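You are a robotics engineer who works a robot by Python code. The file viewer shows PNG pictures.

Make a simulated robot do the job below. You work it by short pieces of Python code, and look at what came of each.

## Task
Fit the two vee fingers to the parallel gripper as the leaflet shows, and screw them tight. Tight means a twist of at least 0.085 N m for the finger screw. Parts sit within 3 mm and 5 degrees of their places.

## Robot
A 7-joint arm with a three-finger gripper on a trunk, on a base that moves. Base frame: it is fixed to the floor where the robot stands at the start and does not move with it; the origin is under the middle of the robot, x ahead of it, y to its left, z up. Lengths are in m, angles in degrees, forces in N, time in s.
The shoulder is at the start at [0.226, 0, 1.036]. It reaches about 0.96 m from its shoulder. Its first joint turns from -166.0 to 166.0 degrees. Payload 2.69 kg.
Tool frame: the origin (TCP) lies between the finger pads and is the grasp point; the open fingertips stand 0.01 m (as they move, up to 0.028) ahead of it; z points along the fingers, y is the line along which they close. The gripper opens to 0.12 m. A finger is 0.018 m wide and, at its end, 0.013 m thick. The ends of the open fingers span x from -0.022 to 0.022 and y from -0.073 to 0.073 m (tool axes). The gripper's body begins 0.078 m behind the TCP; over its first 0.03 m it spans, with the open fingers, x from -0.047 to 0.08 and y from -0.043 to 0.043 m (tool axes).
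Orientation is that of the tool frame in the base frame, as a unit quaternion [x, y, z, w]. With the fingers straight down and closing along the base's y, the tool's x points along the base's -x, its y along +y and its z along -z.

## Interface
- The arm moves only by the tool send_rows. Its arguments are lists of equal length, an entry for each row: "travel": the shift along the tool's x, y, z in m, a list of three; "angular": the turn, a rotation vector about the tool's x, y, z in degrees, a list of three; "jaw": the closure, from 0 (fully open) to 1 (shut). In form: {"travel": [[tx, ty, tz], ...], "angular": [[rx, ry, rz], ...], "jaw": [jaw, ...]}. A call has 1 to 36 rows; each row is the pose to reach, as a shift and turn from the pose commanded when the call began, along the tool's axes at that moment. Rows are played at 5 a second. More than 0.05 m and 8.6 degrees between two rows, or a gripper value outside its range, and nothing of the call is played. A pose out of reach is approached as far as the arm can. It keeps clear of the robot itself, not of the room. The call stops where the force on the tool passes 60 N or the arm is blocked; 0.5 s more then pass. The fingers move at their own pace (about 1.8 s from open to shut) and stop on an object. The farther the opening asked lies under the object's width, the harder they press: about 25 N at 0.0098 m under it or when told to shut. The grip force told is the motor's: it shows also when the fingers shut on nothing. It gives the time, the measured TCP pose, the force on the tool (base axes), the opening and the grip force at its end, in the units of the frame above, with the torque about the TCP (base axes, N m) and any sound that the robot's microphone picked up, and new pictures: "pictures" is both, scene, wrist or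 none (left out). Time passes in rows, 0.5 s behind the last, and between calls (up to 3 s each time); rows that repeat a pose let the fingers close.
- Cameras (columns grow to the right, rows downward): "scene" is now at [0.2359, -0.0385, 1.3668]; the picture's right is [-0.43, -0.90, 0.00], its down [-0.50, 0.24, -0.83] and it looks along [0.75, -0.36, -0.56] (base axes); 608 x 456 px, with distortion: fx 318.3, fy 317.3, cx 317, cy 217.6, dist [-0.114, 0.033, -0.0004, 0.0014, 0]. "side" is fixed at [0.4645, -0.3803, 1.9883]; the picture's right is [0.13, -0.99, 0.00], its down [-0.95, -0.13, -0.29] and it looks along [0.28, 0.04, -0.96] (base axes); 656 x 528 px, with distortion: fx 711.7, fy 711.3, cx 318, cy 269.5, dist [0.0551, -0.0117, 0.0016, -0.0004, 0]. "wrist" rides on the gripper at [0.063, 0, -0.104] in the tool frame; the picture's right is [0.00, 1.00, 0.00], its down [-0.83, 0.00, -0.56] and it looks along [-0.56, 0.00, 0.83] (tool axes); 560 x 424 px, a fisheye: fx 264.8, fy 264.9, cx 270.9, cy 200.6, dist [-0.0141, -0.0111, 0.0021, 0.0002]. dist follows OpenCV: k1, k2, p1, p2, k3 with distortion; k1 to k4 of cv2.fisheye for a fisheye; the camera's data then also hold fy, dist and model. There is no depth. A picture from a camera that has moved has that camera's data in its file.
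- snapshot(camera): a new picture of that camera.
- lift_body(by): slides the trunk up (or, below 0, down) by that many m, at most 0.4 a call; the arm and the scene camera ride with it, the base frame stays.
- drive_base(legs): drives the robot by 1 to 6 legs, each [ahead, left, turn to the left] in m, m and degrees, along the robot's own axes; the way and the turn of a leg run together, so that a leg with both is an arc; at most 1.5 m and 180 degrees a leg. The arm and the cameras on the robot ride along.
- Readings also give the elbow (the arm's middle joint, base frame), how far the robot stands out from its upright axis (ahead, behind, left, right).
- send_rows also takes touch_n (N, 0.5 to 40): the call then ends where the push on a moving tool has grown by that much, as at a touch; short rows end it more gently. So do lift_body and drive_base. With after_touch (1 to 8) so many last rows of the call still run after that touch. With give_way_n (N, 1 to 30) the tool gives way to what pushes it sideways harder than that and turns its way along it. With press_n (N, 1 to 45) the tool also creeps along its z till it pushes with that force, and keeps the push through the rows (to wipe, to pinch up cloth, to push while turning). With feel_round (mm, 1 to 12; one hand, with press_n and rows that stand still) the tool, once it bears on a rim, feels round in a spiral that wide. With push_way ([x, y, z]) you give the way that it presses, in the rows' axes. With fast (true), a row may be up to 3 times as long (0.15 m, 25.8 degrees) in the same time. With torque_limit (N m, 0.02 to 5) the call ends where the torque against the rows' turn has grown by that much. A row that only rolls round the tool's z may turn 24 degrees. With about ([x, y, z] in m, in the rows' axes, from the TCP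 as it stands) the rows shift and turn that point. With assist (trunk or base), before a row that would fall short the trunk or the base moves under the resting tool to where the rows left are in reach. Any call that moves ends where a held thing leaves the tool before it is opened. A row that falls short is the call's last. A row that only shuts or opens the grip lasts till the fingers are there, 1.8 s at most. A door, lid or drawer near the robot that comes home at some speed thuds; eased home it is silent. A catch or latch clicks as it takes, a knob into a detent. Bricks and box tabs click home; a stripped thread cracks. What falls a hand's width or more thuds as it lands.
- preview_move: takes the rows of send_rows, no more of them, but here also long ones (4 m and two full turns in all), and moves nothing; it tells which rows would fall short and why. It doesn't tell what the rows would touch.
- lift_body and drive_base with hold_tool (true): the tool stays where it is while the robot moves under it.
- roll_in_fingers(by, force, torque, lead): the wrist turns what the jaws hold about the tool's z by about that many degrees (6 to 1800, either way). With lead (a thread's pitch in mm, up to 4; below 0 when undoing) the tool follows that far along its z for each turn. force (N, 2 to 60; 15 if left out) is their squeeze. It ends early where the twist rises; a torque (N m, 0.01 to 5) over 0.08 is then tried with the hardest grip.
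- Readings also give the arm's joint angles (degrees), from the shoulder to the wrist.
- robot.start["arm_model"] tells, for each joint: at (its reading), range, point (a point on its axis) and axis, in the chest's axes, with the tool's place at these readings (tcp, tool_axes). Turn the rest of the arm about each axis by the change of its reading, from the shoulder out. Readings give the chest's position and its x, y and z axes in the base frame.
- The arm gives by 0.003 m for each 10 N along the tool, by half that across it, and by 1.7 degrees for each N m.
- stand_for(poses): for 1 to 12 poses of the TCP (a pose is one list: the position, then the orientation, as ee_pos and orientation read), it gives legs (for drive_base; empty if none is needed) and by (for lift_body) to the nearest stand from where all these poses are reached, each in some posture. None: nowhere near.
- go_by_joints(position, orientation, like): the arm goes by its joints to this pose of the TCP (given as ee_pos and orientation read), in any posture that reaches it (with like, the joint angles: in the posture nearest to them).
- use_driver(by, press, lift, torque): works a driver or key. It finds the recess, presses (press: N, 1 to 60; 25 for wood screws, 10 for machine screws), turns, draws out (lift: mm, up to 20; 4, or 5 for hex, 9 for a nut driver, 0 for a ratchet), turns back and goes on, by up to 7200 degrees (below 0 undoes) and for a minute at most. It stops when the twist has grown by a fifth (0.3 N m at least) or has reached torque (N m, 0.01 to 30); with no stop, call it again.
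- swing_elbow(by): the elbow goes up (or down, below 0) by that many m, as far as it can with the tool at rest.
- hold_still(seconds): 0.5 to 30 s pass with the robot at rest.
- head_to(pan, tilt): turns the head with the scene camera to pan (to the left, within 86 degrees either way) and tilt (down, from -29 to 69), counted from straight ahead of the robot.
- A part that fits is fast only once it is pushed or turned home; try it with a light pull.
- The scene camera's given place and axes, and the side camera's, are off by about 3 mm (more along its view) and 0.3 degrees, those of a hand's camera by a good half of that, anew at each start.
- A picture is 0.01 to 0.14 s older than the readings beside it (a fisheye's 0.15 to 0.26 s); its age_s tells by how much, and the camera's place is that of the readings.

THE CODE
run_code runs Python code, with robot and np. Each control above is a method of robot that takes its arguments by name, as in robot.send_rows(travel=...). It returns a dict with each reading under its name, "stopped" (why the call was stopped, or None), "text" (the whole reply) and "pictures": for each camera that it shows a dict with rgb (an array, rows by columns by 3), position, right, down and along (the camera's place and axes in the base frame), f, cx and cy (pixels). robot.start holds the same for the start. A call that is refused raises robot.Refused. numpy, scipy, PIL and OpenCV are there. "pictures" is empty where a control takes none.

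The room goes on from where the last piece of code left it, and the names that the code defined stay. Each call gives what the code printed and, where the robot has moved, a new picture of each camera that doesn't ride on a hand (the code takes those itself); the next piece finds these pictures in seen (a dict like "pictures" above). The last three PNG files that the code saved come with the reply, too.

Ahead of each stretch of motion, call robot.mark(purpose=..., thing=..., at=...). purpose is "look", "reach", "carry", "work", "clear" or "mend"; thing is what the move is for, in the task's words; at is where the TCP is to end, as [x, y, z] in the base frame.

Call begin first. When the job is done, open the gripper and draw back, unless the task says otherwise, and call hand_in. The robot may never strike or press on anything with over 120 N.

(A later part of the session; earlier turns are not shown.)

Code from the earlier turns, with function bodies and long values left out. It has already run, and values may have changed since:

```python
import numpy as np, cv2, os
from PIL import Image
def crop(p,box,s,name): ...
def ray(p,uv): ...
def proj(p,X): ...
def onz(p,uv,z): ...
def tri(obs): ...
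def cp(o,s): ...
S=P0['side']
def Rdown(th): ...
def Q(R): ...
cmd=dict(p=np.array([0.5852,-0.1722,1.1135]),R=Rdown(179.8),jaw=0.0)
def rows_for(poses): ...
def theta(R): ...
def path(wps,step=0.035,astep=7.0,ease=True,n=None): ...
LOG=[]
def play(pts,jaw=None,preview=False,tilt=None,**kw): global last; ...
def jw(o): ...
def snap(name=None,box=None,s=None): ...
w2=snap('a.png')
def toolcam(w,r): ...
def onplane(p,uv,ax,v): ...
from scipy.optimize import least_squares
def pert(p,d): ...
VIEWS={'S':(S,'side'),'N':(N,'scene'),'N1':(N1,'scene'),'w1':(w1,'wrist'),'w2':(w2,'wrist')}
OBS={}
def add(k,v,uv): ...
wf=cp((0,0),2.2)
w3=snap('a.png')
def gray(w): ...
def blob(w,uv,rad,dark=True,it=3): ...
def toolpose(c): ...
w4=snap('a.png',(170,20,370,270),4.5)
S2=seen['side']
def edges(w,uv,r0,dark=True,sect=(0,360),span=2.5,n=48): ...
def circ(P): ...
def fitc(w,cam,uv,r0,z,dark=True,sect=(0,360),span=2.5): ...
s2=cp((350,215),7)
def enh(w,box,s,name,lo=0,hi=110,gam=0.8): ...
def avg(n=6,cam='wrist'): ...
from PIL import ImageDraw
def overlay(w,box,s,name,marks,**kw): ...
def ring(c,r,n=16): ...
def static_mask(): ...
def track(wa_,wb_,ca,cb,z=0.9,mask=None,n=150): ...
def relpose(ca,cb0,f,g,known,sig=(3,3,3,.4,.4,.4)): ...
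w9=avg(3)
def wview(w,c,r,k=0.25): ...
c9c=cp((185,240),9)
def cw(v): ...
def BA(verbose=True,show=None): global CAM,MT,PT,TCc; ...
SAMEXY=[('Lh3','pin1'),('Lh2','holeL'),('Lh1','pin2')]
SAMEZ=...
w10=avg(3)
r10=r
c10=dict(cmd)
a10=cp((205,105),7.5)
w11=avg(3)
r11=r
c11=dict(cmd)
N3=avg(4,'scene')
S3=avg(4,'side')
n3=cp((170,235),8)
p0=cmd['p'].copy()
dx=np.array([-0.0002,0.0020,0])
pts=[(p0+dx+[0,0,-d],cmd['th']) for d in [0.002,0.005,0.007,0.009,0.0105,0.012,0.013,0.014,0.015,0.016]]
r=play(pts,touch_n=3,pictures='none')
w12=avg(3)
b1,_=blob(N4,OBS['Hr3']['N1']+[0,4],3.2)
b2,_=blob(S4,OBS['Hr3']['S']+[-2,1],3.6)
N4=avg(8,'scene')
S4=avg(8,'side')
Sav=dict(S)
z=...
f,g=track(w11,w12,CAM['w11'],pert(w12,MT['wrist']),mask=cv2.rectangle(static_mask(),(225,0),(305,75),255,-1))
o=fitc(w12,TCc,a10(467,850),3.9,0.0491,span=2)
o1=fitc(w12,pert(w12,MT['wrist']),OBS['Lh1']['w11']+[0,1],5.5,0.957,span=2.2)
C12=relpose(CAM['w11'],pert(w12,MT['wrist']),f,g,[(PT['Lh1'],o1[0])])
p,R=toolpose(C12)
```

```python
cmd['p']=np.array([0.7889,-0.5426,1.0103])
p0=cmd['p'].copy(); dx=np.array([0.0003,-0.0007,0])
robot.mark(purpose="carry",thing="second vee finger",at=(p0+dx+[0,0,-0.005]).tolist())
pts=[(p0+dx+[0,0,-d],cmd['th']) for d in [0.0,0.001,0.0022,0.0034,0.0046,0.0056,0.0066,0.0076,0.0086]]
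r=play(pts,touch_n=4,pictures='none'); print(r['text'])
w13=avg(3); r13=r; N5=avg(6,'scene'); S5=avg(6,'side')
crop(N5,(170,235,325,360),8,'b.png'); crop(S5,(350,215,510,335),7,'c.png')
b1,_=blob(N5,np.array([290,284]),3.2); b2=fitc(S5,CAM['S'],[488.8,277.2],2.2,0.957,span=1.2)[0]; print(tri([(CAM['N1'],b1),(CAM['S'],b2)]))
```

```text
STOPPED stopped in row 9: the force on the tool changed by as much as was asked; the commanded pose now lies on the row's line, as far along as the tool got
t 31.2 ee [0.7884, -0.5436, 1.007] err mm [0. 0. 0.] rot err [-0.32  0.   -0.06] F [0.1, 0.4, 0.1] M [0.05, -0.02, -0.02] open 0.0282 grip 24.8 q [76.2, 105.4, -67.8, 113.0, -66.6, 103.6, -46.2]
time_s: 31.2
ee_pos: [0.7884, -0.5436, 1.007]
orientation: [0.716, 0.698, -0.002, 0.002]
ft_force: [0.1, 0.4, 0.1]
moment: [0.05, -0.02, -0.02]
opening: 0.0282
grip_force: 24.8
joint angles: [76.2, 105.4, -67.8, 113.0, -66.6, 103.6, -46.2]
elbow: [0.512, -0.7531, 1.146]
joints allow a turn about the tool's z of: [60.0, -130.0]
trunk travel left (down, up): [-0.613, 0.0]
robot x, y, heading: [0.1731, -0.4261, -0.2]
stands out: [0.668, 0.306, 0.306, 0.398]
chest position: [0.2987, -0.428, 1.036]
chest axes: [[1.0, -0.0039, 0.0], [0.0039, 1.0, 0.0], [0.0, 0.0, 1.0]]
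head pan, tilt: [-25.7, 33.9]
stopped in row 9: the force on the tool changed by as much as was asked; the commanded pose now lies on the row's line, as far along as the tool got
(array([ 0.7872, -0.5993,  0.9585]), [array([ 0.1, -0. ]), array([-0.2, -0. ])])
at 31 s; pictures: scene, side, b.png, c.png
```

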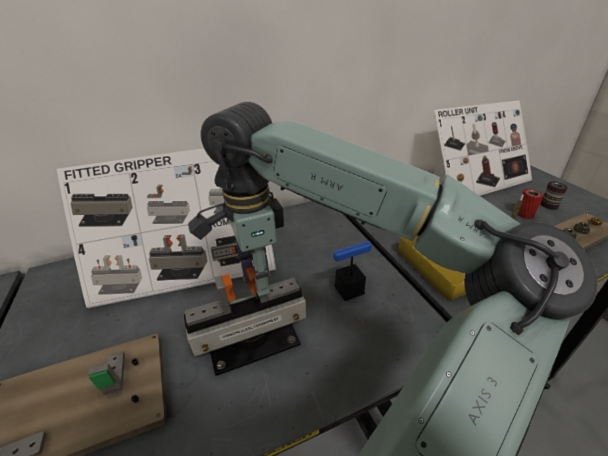

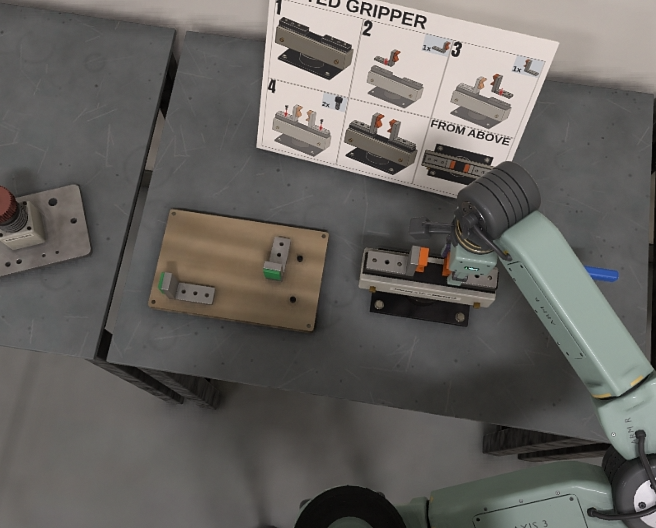

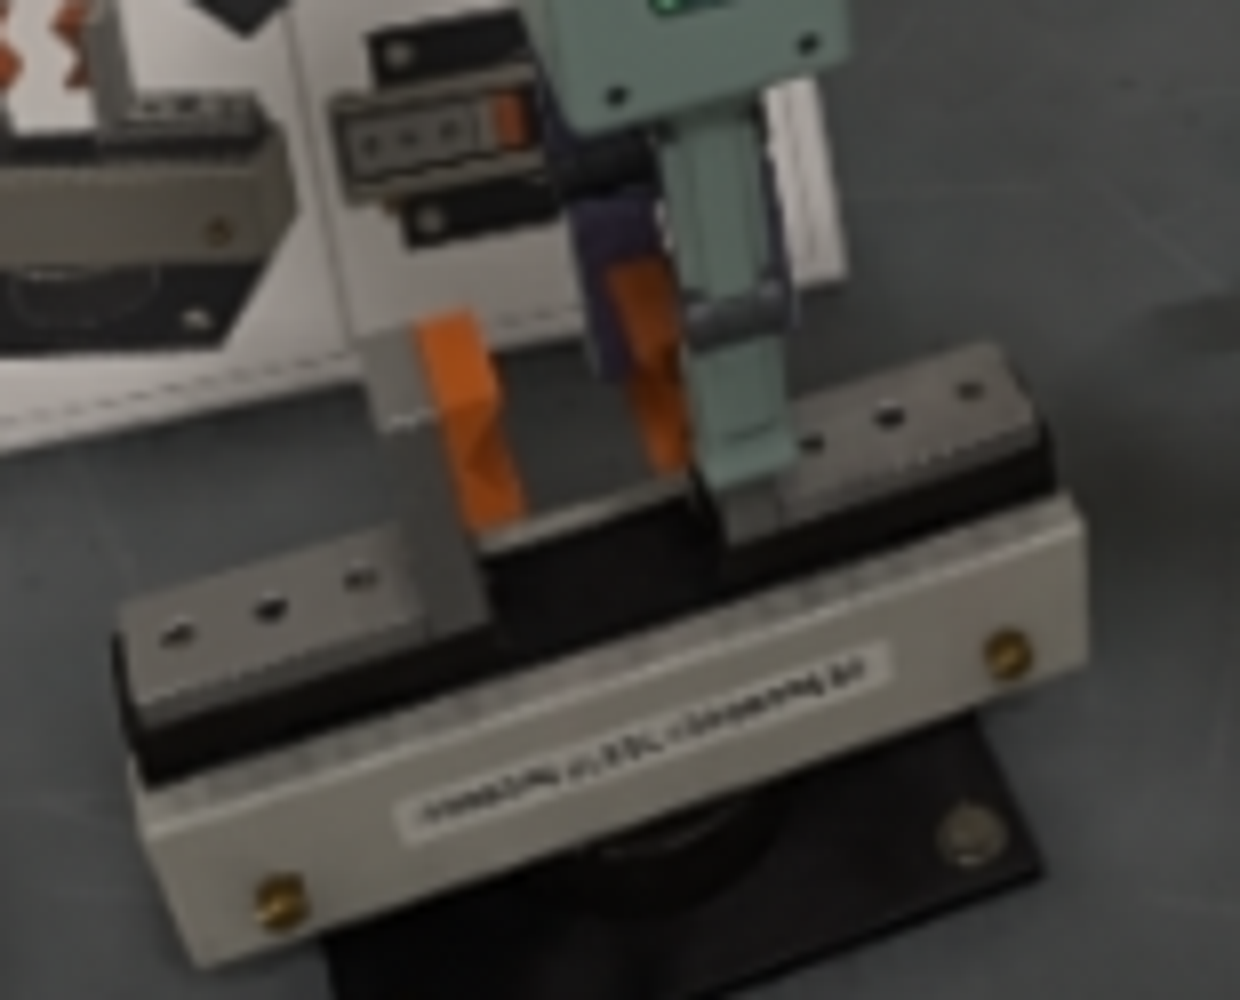

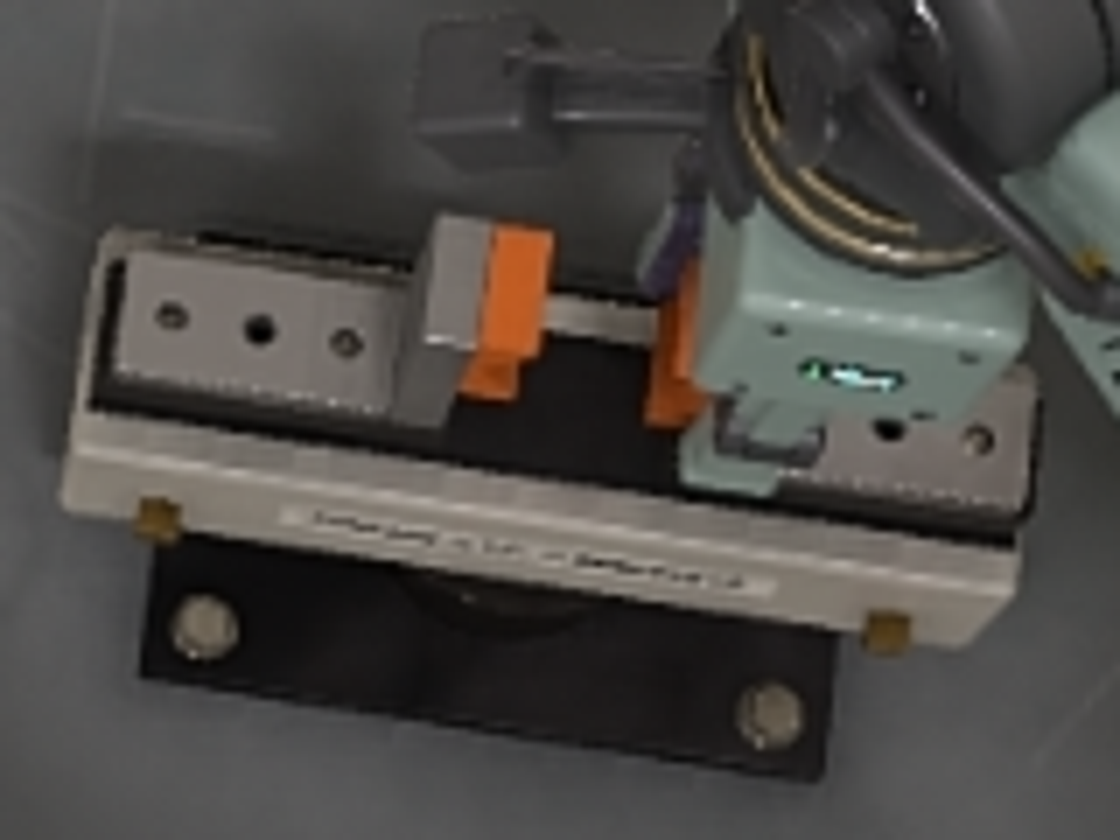

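```python
cmd['p']=np.array([0.7892,-0.5433,1.0058])
VIEWS['w10']=(wview(w10,c10,r10),'wrist')
SC={'N':np.array([0.7365,-0.3065,0.876]),'F':np.array([0.806,-0.308,0.876])}
CAM['w4']=pert(wview(w4,*LOG[2]),MT['wrist']); CAM['w10']=cw('w10')
IMS={'w2':w2,'w3':w3,'w4':w4,'w9':w9,'w10':w10,'N1':N5,'S':S5}
def sheet(SC,name,model=None,half=14,s=7):
    tiles=[]
    for k in SC:
        row=[]
        for v,w in IMS.items():
            u=proj(CAM[v],SC[k]); x,y=int(round(u[0])),int(round(u[1])); box=(x-half,y-half,x+half,y+half)
            im=enh(w,box,s,None,hi=130,gam=0.7); d=ImageDraw.Draw(im); d.text((2,2),v,fill='white')
            if model:
                for X in model(k):
                    for q in proj(CAM[v],X):
                        xx=(q[0]-box[0]+.5)*s-.5;yy=(q[1]-box[1]+.5)*s-.5; d.ellipse([xx-1,yy-1,xx+1,yy+1],fill='red')
            row.append(np.array(im))
        tiles.append(np.hstack(row))
    Image.fromarray(np.vstack(tiles)).save(name)
sheet(SC,'a.png')
```

```text
at 31 s; pictures: a.png
```

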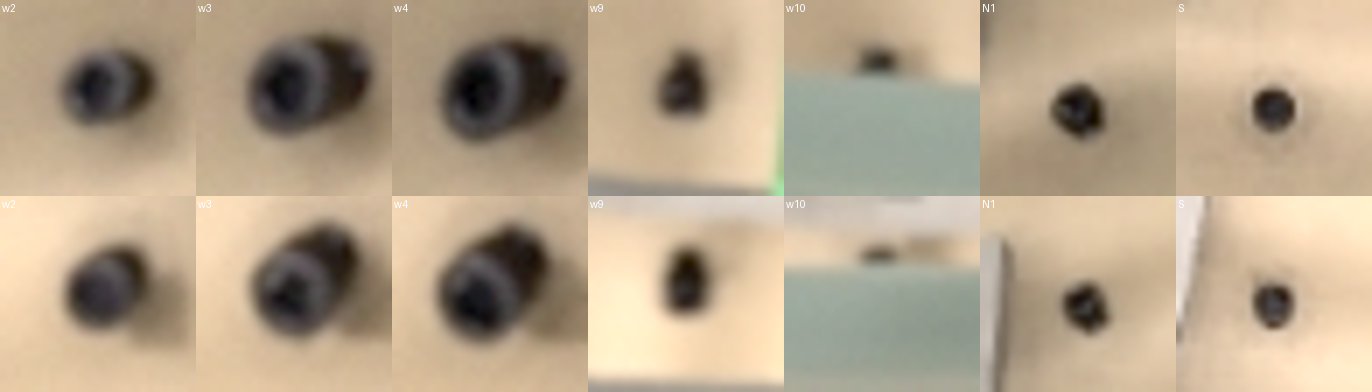

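```python
from scipy.ndimage import gaussian_filter
from scipy.spatial import ConvexHull
def sil(cam,box,cyls,ss=8,blur=0.7):
    H,W=box[3]-box[1],box[2]-box[0]
    yy,xx=np.mgrid[0:H*3,0:W*3]; P=np.stack([box[0]+(xx+.5)/3-.5,box[1]+(yy+.5)/3-.5],-1)
    best=np.full(xx.shape,1e9)
    for (x,y,z0,z1,r) in cyls:
        U=proj(cam,np.vstack([ring([x,y,z0],r,20),ring([x,y,z1],r,20)])); eq=ConvexHull(U).equations
        best=np.minimum(best,(P@eq[:,:2].T+eq[:,2]).max(-1))
    m=np.clip(0.5-best*3,0,1); return gaussian_filter(m,blur*3).reshape(H,3,W,3).mean((1,3))
def dark(w,box,dk=None):
    a=w['rgb'][box[1]:box[3],box[0]:box[2],0].astype(float)
    bg=cv2.morphologyEx(cv2.GaussianBlur(w['rgb'][...,0],(0,0),0.8),cv2.MORPH_CLOSE,cv2.getStructuringElement(cv2.MORPH_ELLIPSE,(5,5)))[box[1]:box[3],box[0]:box[2]]
    b=np.percentile(np.r_[a[0],a[-1],a[:,0],a[:,-1]],35)*0.92
    return np.clip((b-a)/(b-(dk or 0.27*b)),0,1)
vs=['w2','w3','w4','w9','N1','S']; data=[]
for k in SC:
    for v in vs:
        u=proj(CAM[v],SC[k]-[0,0,0.003]); x,y=int(round(u[0])),int(round(u[1])); h=13 if v in('w3','w4') else 9 if v=='w2' else 7
        box=(x-h,y-h,x+h,y+h); data.append((k,v,box,dark(IMS[v],box)))
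def cyl(x,k):
    xy=SC[k][:2]+(x[0:2] if k=='N' else x[2:4])*1e-3; zt=0.876+x[4]*1e-3
    return [(*xy,zt-x[6]*1e-3,zt,x[5]*1e-3),(*xy,0.8675,zt-0.001,x[7]*1e-3)]
def res(x):
    out=[]
    for i,(k,v,box,D) in enumerate(data):
        c=pert(CAM[v],np.r_[0,0,0,np.degrees(x[8+2*i:10+2*i]/CAM[v]['f']),0])
        out.append((sil(c,box,cyl(x,k),blur=0.75 if v[0]=='w' else 0.5)-D).ravel())
    out.append(x[8:]*1.5)
    return np.concatenate(out)
s=least_squares(res,np.r_[0,0,0,0,1,4.3,5,3,np.zeros(2*len(data))],diff_step=None,x_scale=1,max_nfev=15,jac='2-point',loss='soft_l1',f_scale=0.15)
print(s.x[:8],np.round(s.x[8:],1)); print(cyl(s.x,'N'),cyl(s.x,'F')); xs=s.x.copy()
sheet(SC,'a.png',model=lambda k:[ring([c[0],c[1],z],c[4],14) for c in cyl(xs,k) for z in c[2:4]][:3])
```

```text
[-1.1148  0.476  -0.286   0.3039  1.6116  4.6307  8.2962  3.7661] [-0.  -0.1  0.  -0.2  1.   0.7  0.   0.3  0.2  0.   0.1  0.1 -0.   0.
 -0.  -0.1  0.4  0.8 -0.  -0.   0.2  0.  -0.   0.2]
[(np.float64(0.7353851576689676), np.float64(-0.3060239584690679), np.float64(0.8693153647715777), np.float64(0.8776116145281817), np.float64(0.004630677808351963)), (np.float64(0.7353851576689676), np.float64(-0.3060239584690679), 0.8675, np.float64(0.8766116145281817), np.float64(0.0037661426945120756))] [(np.float64(0.8057140186064348), np.float64(-0.3076960869955743), np.float64(0.8693153647715777), np.float64(0.8776116145281817), np.float64(0.004630677808351963)), (np.float64(0.8057140186064348), np.float64(-0.3076960869955743), 0.8675, np.float64(0.8766116145281817), np.float64(0.0037661426945120756))]
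at 31 s; pictures: a.png
```

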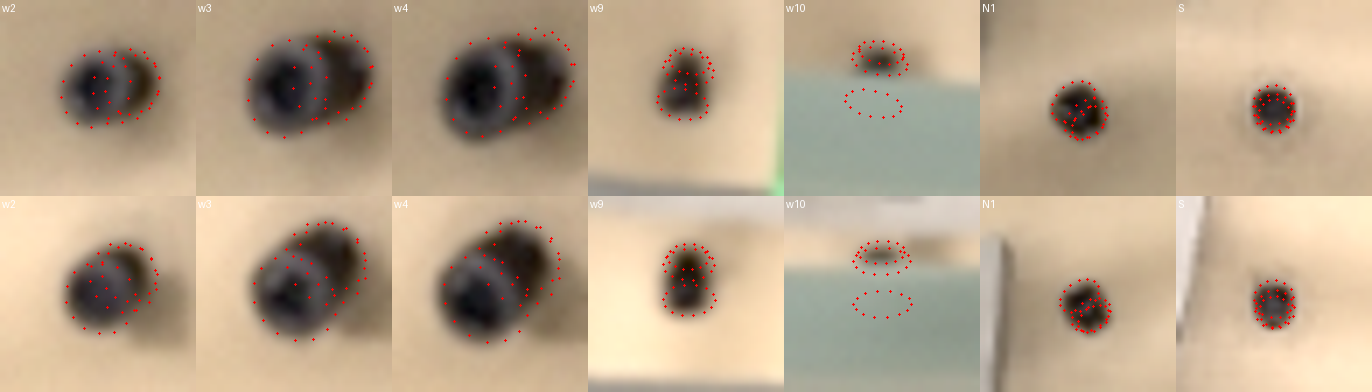

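```python
enh(w3,(95,45,235,205),7.5,'a.png',hi=200,gam=0.9)
enh(w2,(125,35,235,155),9,'b.png',hi=200,gam=0.9)
```

```text
at 31 s; pictures: a.png, b.png
```

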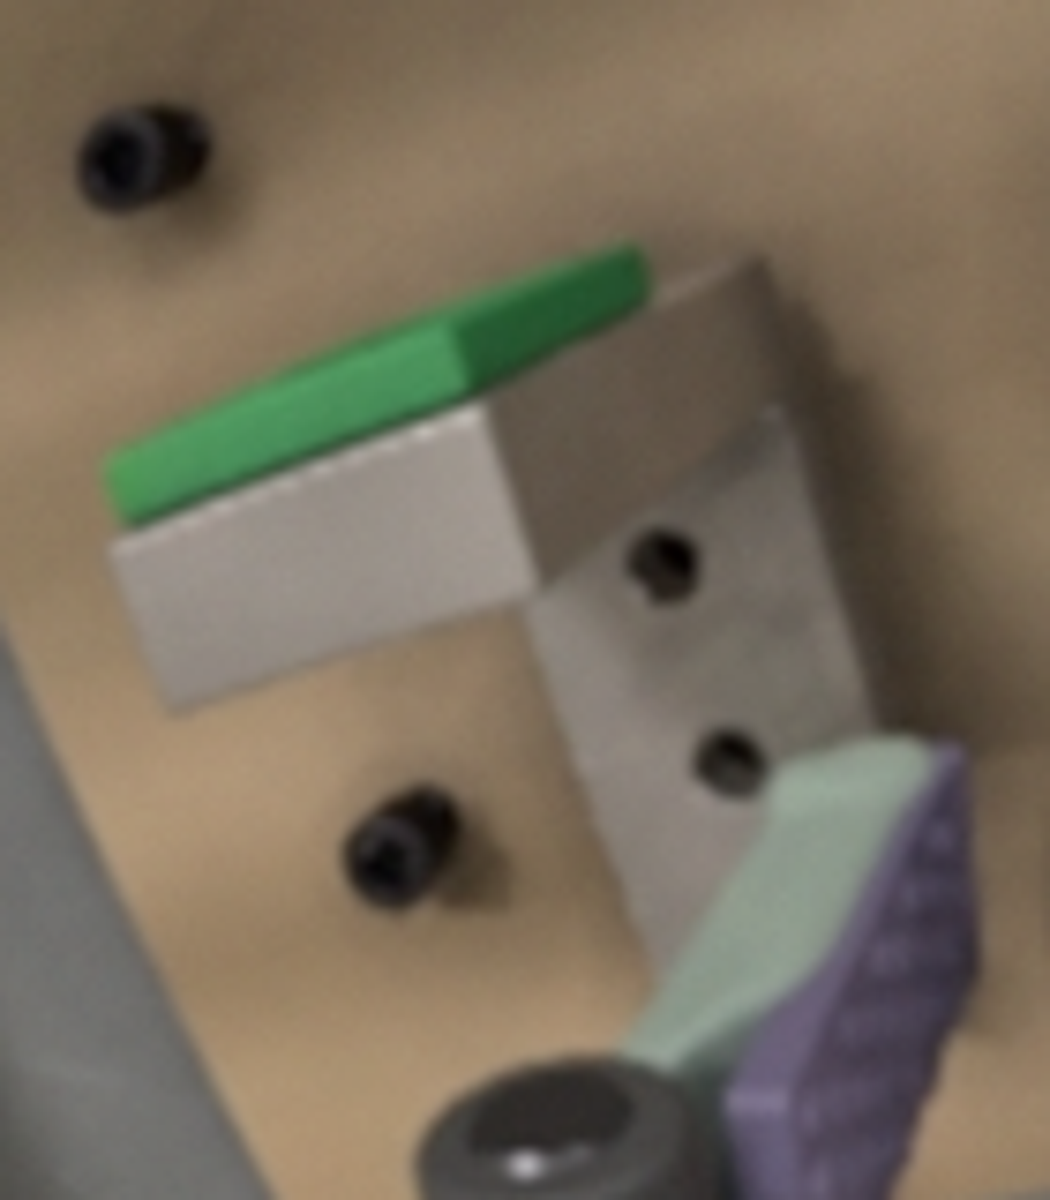

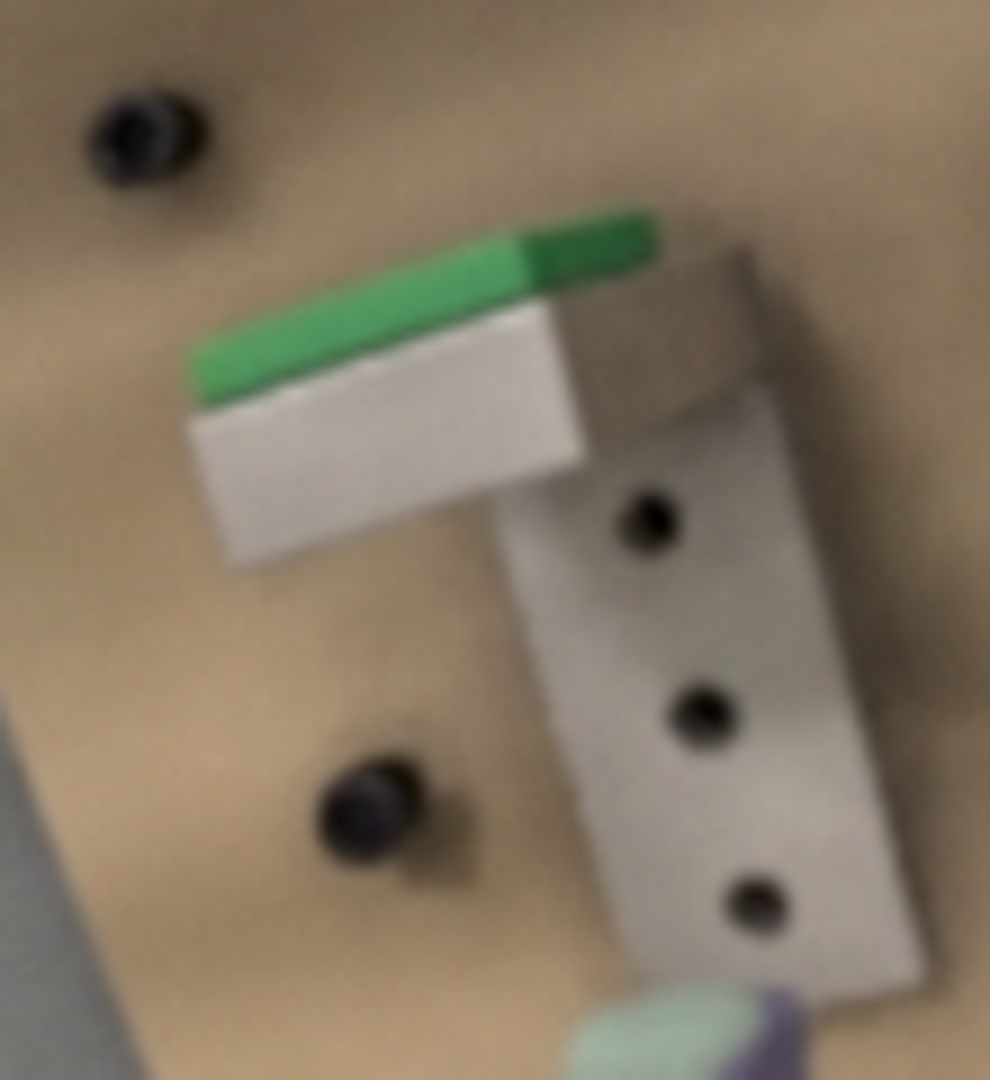

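```python
a3=cp((95,45),7.5); b2=cp((125,35),9)
for n,(u3,u2) in dict(padS=((103,462),(186,350)),padN=((447,318),(520,231)),upS0=((108,545),(187,420)),upS1=((176,715),(235,571)),upN1=((538,591),(585,459)),g1=((664,566),(650,522)),g2=((730,763),(704,716))).items():
    print(n,*tri([(CAM['w3'],a3(*u3)),(CAM['w2'],b2(*u2))]))
print('g3',onz(CAM['w2'],b2(756,905),0.8755))
for u in [(527,610),(590,800),(652,975)]: print('edge',onz(CAM['w3'],a3(*u),0.8755))
print('scN',tri([(CAM['w3'],a3(120,160)),(CAM['w2'],b2(132,142))]),onz(CAM['w3'],a3(120,160),0.8776))
print('scF',tri([(CAM['w3'],a3(388,861)),(CAM['w2'],b2(362,819))]),onz(CAM['w3'],a3(388,861),0.8776))
```

```text
padS [ 0.7596 -0.283   0.9275] [array([-0.2, -0.2]), array([0.1, 0.2])]
padN [ 0.7609 -0.2572  0.9281] [array([0.1, 0.1]), array([-0.1, -0.1])]
upS0 [ 0.7644 -0.284   0.929 ] [array([-0.2, -0.3]), array([0.2, 0.2])]
upS1 [ 0.776  -0.2844  0.9292] [array([-0.4, -0.3]), array([0.3, 0.3])]
upN1 [ 0.7775 -0.2576  0.929 ] [array([-0.1, -0. ]), array([0.1, 0. ])]
g1 [ 0.7877 -0.2706  0.8786] [array([-0.1, -0.1]), array([0.1, 0. ])]
g2 [ 0.8068 -0.2727  0.8757] [array([-0.1, -0. ]), array([0.1, 0. ])]
g3 [ 0.8257 -0.2742  0.8755]
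edge [ 0.7879 -0.2852  0.8755]
edge [ 0.8062 -0.2867  0.8755]
edge [ 0.8242 -0.2881  0.8755]
scN (array([ 0.7351, -0.3065,  0.8766]), [array([0.1, 0.1]), array([-0. , -0.1])]) [ 0.7352 -0.3059  0.8776]
scF (array([ 0.8052, -0.3079,  0.8771]), [array([0., 0.]), array([-0., -0.])]) [ 0.805  -0.3076  0.8776]
at 31 s; pictures: none, as the robot has not moved
```

```python
SC={'N':np.array([0.7353,-0.3060,0.8776]),'F':np.array([0.8054,-0.3077,0.8776])}
p0=cmd['p'].copy()
robot.mark(purpose="clear",thing="second vee finger",at=(p0+[0,0.002,0.052]).tolist())
pts=[(p0,88.6),(p0+[0,0,0.008],88.6),(p0+[0,0,0.028],88.6),(p0+[0,0.002,0.052],88.6)]
r=play(pts,jw(0.042),pictures='none')
w14=avg(3); r14=r; c14=dict(cmd)
thN=38.; xt=Rdown(thN)[:,0]
gN=SC['N']+0.0065*xt; gN[2]=0.8705+0.028
hov=gN.copy(); hov[2]=0.966
pts=path([([0.780,-0.48,1.064],80),([0.752,-0.37,1.035],55),([hov[0],hov[1]-0.003,0.99],40),(hov,thN)],step=0.04)
pv=play(pts,jw(0.02),preview=True)
if 'every row is in reach' in pv['text']:
    robot.mark(purpose="reach",thing="first finger screw",at=hov.tolist())
    r=play(pts+[pts[-1]],jw(0.020),pictures='none')
    w15=avg(3); r15=r; c15=dict(cmd)
    crop(w15,(0,0,560,424),2.2,'b.png')
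crop(w14,(0,0,560,424),2.2,'a.png')
```

```text
t 32.9 ee [0.7889, -0.5407, 1.0596] err mm [-0.3  0.6  1.8] rot err [-0.16  0.   -0.06] F [0.1, 0.0, -0.5] M [0.05, -0.01, -0.04] open 0.0419 grip 0.0 q [74.9, 109.3, -63.5, 108.0, -62.3, 107.6, -46.9]
every row is in reach
t 35.1 ee [0.7416, -0.3011, 0.9644] err mm [ 1.2  0.9 -1.6] rot err [-0.07 -0.15 -0.08] F [-0.3, -0.1, 0.0] M [0.02, 0.02, 0.01] open 0.0205 grip 0.1 q [47.0, 110.3, -72.6, 124.1, -63.8, 92.2, 42.5]
at 35 s; pictures: scene, side, b.png, a.png
```

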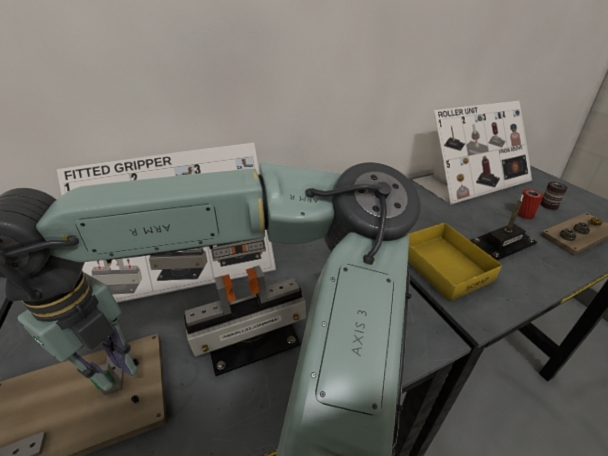

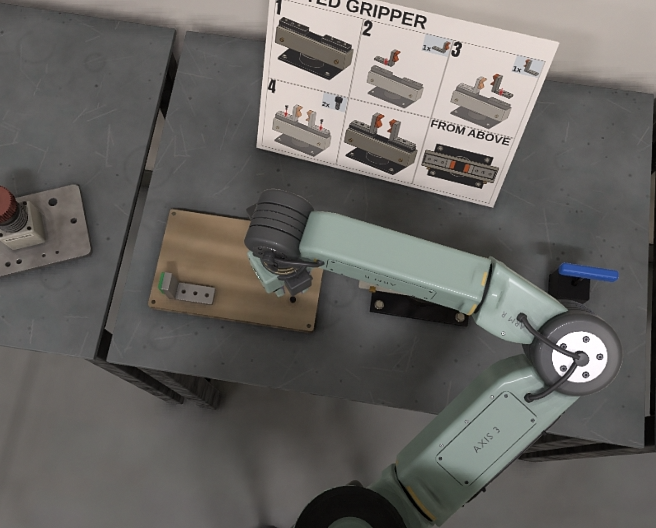

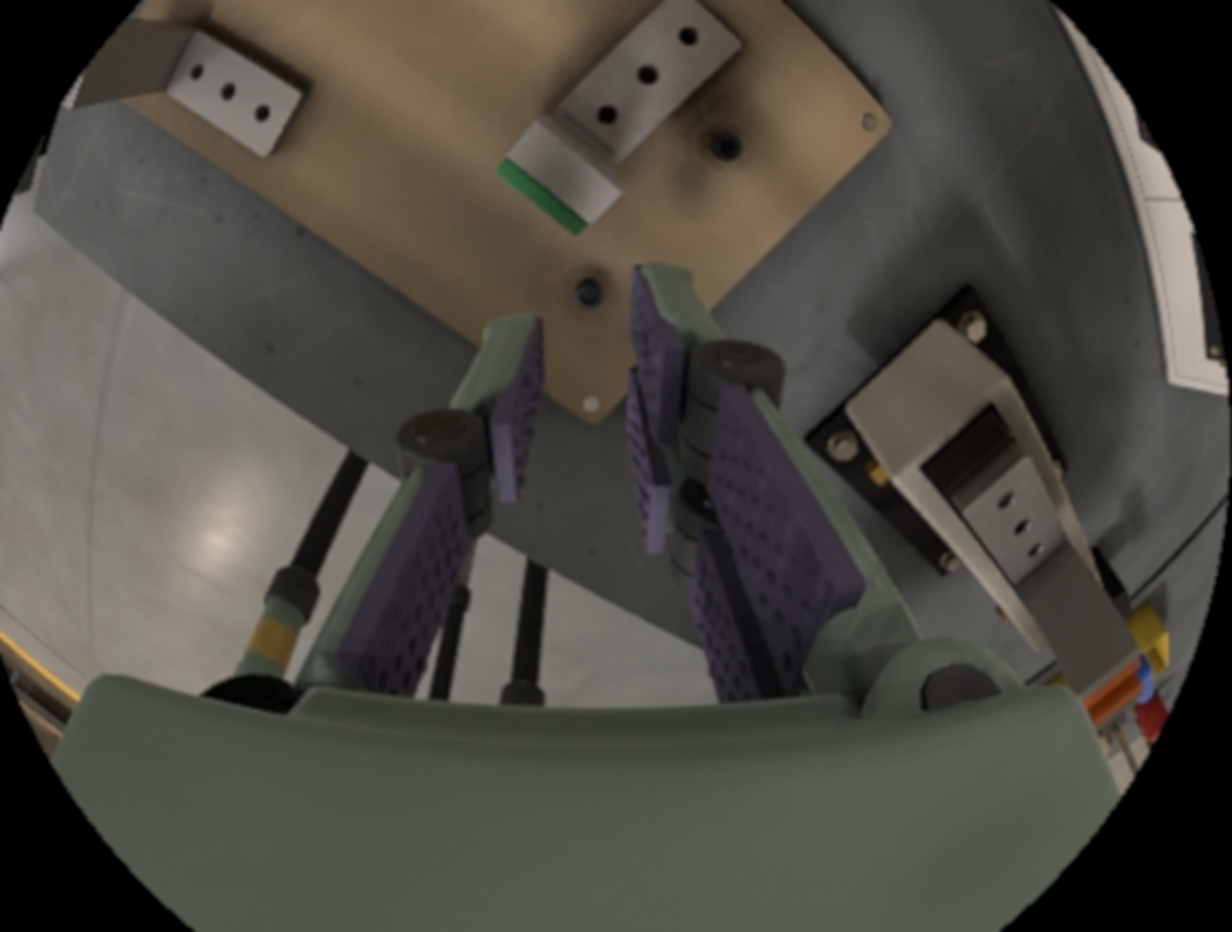

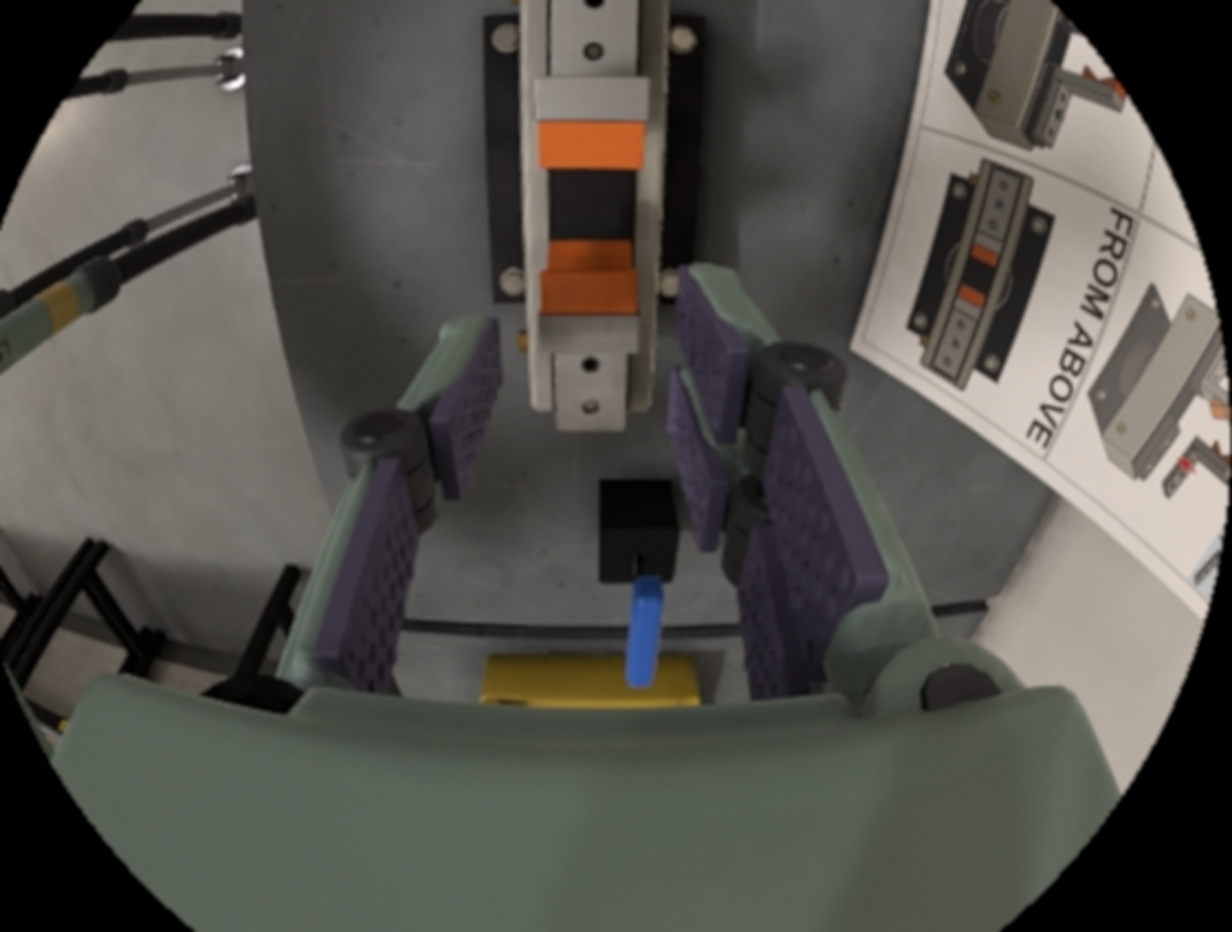

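```python
VIEWS['w14']=(wview(w14,c14,r14),'wrist'); VIEWS['w15']=(wview(w15,c15,r15),'wrist')
for k,u3,u2,u15,u9 in [('g1',(664,566),(650,522),(607,114),(680,246)),('g2',(730,763),(704,716),(648,75),(827,256)),('g3',None,(756,905),(688,36),(970,264))]:
    if u3: add(k,'w3',fitc(w3,CAM['w3'],a3(*u3),4.8,0.8755,span=1.8)[0])
    add(k,'w2',fitc(w2,CAM['w2'],b2(*u2),3.7,0.8755,span=1.8)[0]); add(k,'w15',fitc(w15,cw('w15'),wf(*u15),4.4,0.8755,span=1.8)[0]); add(k,'w9',c9c(*u9))
add('trayNR','w15',wf(591,404)); add('trayFR','w15',wf(869,122))
add('padS','w3',a3(103,462)); add('padS','w2',b2(186,350))
add('Lh1','w14',fitc(w14,cw('w14'),wf(593,50),4.4,0.957,span=1.6)[0])
add('Rh2','w14',fitc(w14,cw('w14'),wf(591,365),3.6,0.957,span=1.6)[0]); add('Rh3','w14',fitc(w14,cw('w14'),wf(590,407),3.6,0.957,span=1.6)[0])
N6=avg(6,'scene')
for k,uv in dict(Rh1=(811,444),Rh2=(890,419),Rh3=(970,392)).items(): b,_=blob(N6,n3(*uv),3.0); add(k,'N1',b); print(k,b)
add('keyhole','w14',wf(637,560))
SAMEXY+= [('Rh2','holeR'),('Rh3','pin4')]; SAMEZ+=[('g1','g2'),('g2','g3'),('g2','A2')]
BA(show=['g1','g2','g3','Rh2','Rh3','Lh1','Lh2','Lh3','holeR','holeL','keyhole','trayNR'])
p,R=toolpose(CAM['w15']); print(p,theta(R),R[:,2],cmd['p'])
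for k in SC: print(k,R.T@(SC[k]-p))
tip=lambda o,z:[[x_,s*(o/2+0.0007),z] for x_,s in [(0.009,-1),(-0.009,-1),(0.022,1),(0.004,1),(-0.004,1),(-0.022,1)]]
overlay(w15,(215,50,345,260),5.5,'a.png',[(proj(CAM['w15'],ring(SC[k],0.0044)),'red') for k in SC]+[(proj(TCc,tip(0.0205,0.028)),'yellow')],hi=150,gam=0.8)
crop(N6,(170,235,325,360),8,'b.png')
```

```text
Rh1 [270.6611 290.1196]
Rh2 [280.6785 287.145 ]
Rh3 [290.7913 283.7691]
cost 78.37899853136582 tips [0.696  0.1837]
{'side': array([ 0.6   , -1.0431, -0.1212, -0.2266,  0.1328,  0.0212]), 'scene': array([-0.0518, -2.2325, -5.566 , -0.0867,  0.0719, -0.0497]), 'wrist': array([ 1.888 ,  1.3101,  6.0768,  0.0614,  0.3214, -0.0697])}
{'N': [-0.06, -0.0, 0.21, -0.01, 0.02, -0.0], 'N1': [0.06, -0.14, -0.34, -0.0, -0.01, -0.0], 'w1': [0.3, -0.09, 0.7, -0.02, 0.04, 0.05], 'w2': [0.48, -1.0, 1.36, 0.12, 0.05, -0.11], 'w3': [0.06, -0.08, -1.31, -0.04, -0.12, -0.01], 'w5': [-0.19, 0.1, 0.72, -0.06, 0.07, -0.04], 'w7': [0.32, 0.63, 0.24, 0.06, -0.0, -0.05], 'w8': [0.19, -0.31, -0.93, 0.04, 0.04, 0.15], 'w9': [0.0, 0.12, 0.53, 0.02, 0.04, 0.02], 'w11': [0.22, 0.69, 0.08, -0.17, -0.06, 0.1], 'w10': [-0.0, 0.0, -0.0, 0.0, -0.0, 0.0], 'w14': [-0.49, -0.19, 0.26, 0.09, 0.05, -0.11], 'w15': [-0.13, 0.32, -1.7, -0.02, 0.0, -0.02]}
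cam in tool [ 0.0596  0.0013 -0.1009]
trayNR [ 0.6975 -0.3368  0.8674] 0.3
holeL [ 0.7917 -0.4447  0.9494] 0.26
holeR [ 0.7882 -0.5805  0.9494] 0.31
keyhole [ 0.8145 -0.7448  0.8986] 0.52
Lh3 [ 0.7926 -0.4257  0.957 ] 0.18
Lh2 [ 0.792  -0.4447  0.957 ] 0.3
Lh1 [ 0.7915 -0.4636  0.9571] 0.28
g1 [ 0.7882 -0.2719  0.8753] 0.2
g2 [ 0.807  -0.273   0.8752] 0.2
g3 [ 0.8259 -0.2742  0.8752] 0.04
Rh2 [ 0.7883 -0.5805  0.9566] 0.11
Rh3 [ 0.788  -0.5994  0.9565] 0.18
[ 0.7411 -0.3013  0.9672] 37.97082625815943 [ 0.0011 -0.0008 -1.    ] [ 0.7404 -0.302   0.966 ]
N [-0.0075  0.      0.0896]
F [0.0467 0.0445 0.0897]
at 35 s; pictures: a.png, b.png
```

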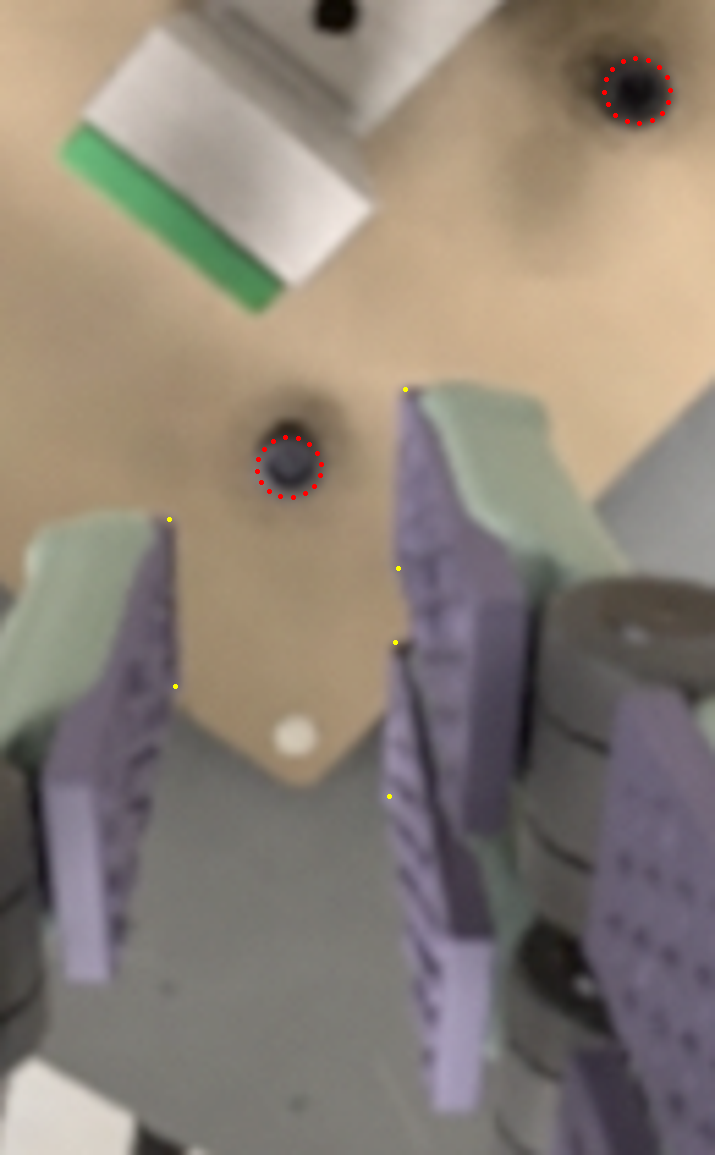

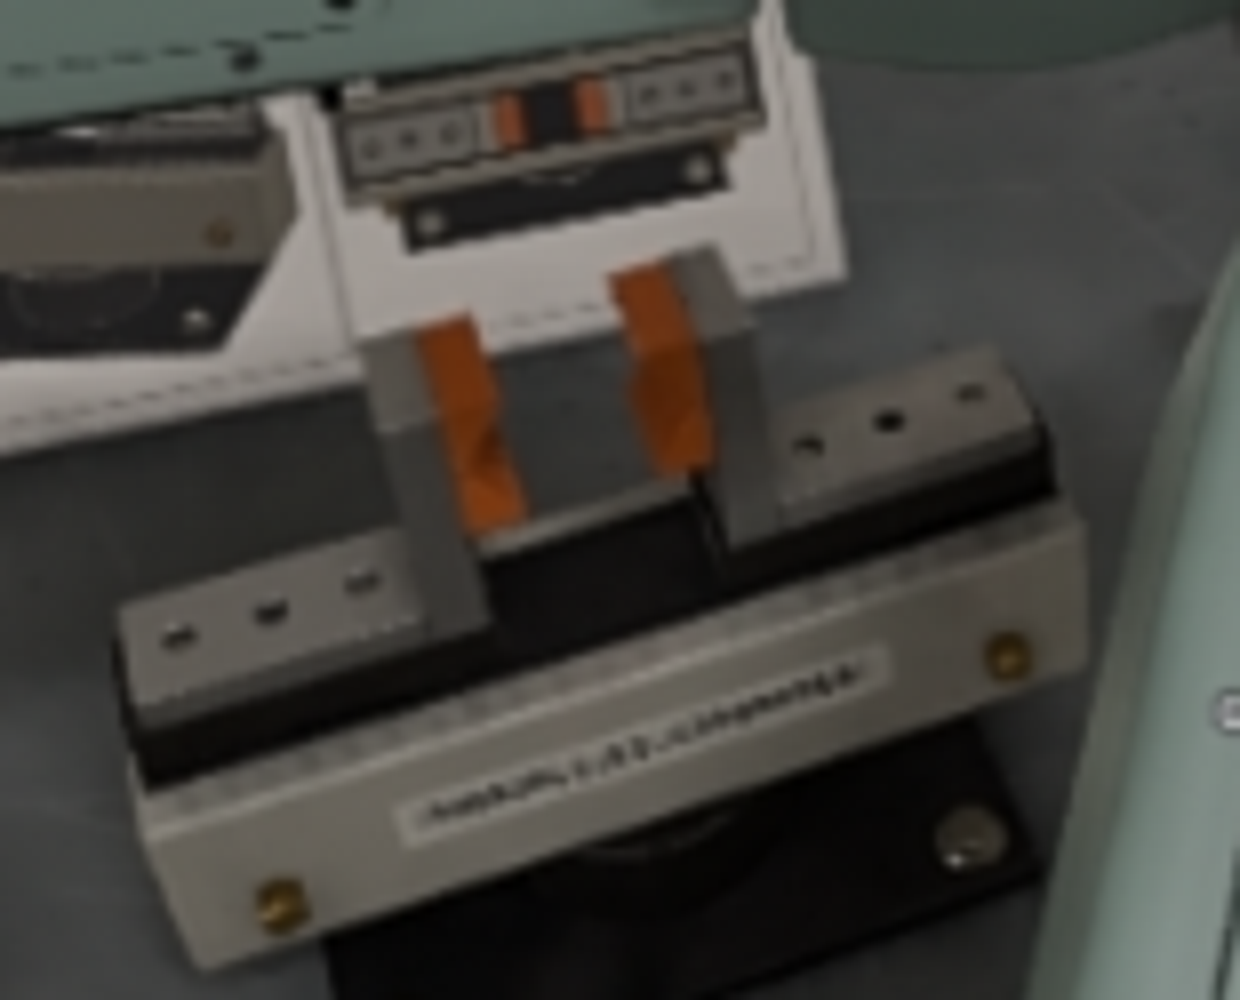

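```python
tg=cmd['p']+cmd['R']@np.array([-0.0007,0,0.068])
robot.mark(purpose="reach",thing="first finger screw",at=tg.tolist())
p0=cmd['p'].copy()
pts=[(p0+(tg-p0)*a,thN) for a in [0.15,0.45,0.75,0.92,0.99,1]]
r=play(pts,jw(0.018),pictures='none')
w16=avg(4); r16=r; c16=dict(cmd)
hd=np.array([-0.0065,0,0.021])
overlay(w16,(225,105,315,235),9,'a.png',[(proj(TCc,ring(hd,0.0044)),'red'),(proj(TCc,tip(0.018,0.028)),'yellow')],hi=150,gam=0.8)
crop(w16,(0,0,560,424),2.2,'b.png')
```

```text
t 36.5 ee [0.7393, -0.3017, 0.8982] err mm [-0.6  0.7  0.2] rot err [ 0.07 -0.22 -0.08] F [-0.7, 0.0, 0.7] M [0.0, -0.01, 0.01] open 0.018 grip 0.1 q [46.7, 106.7, -81.0, 128.7, -71.6, 86.4, 44.4]
at 37 s; pictures: scene, side, a.png, b.png
```

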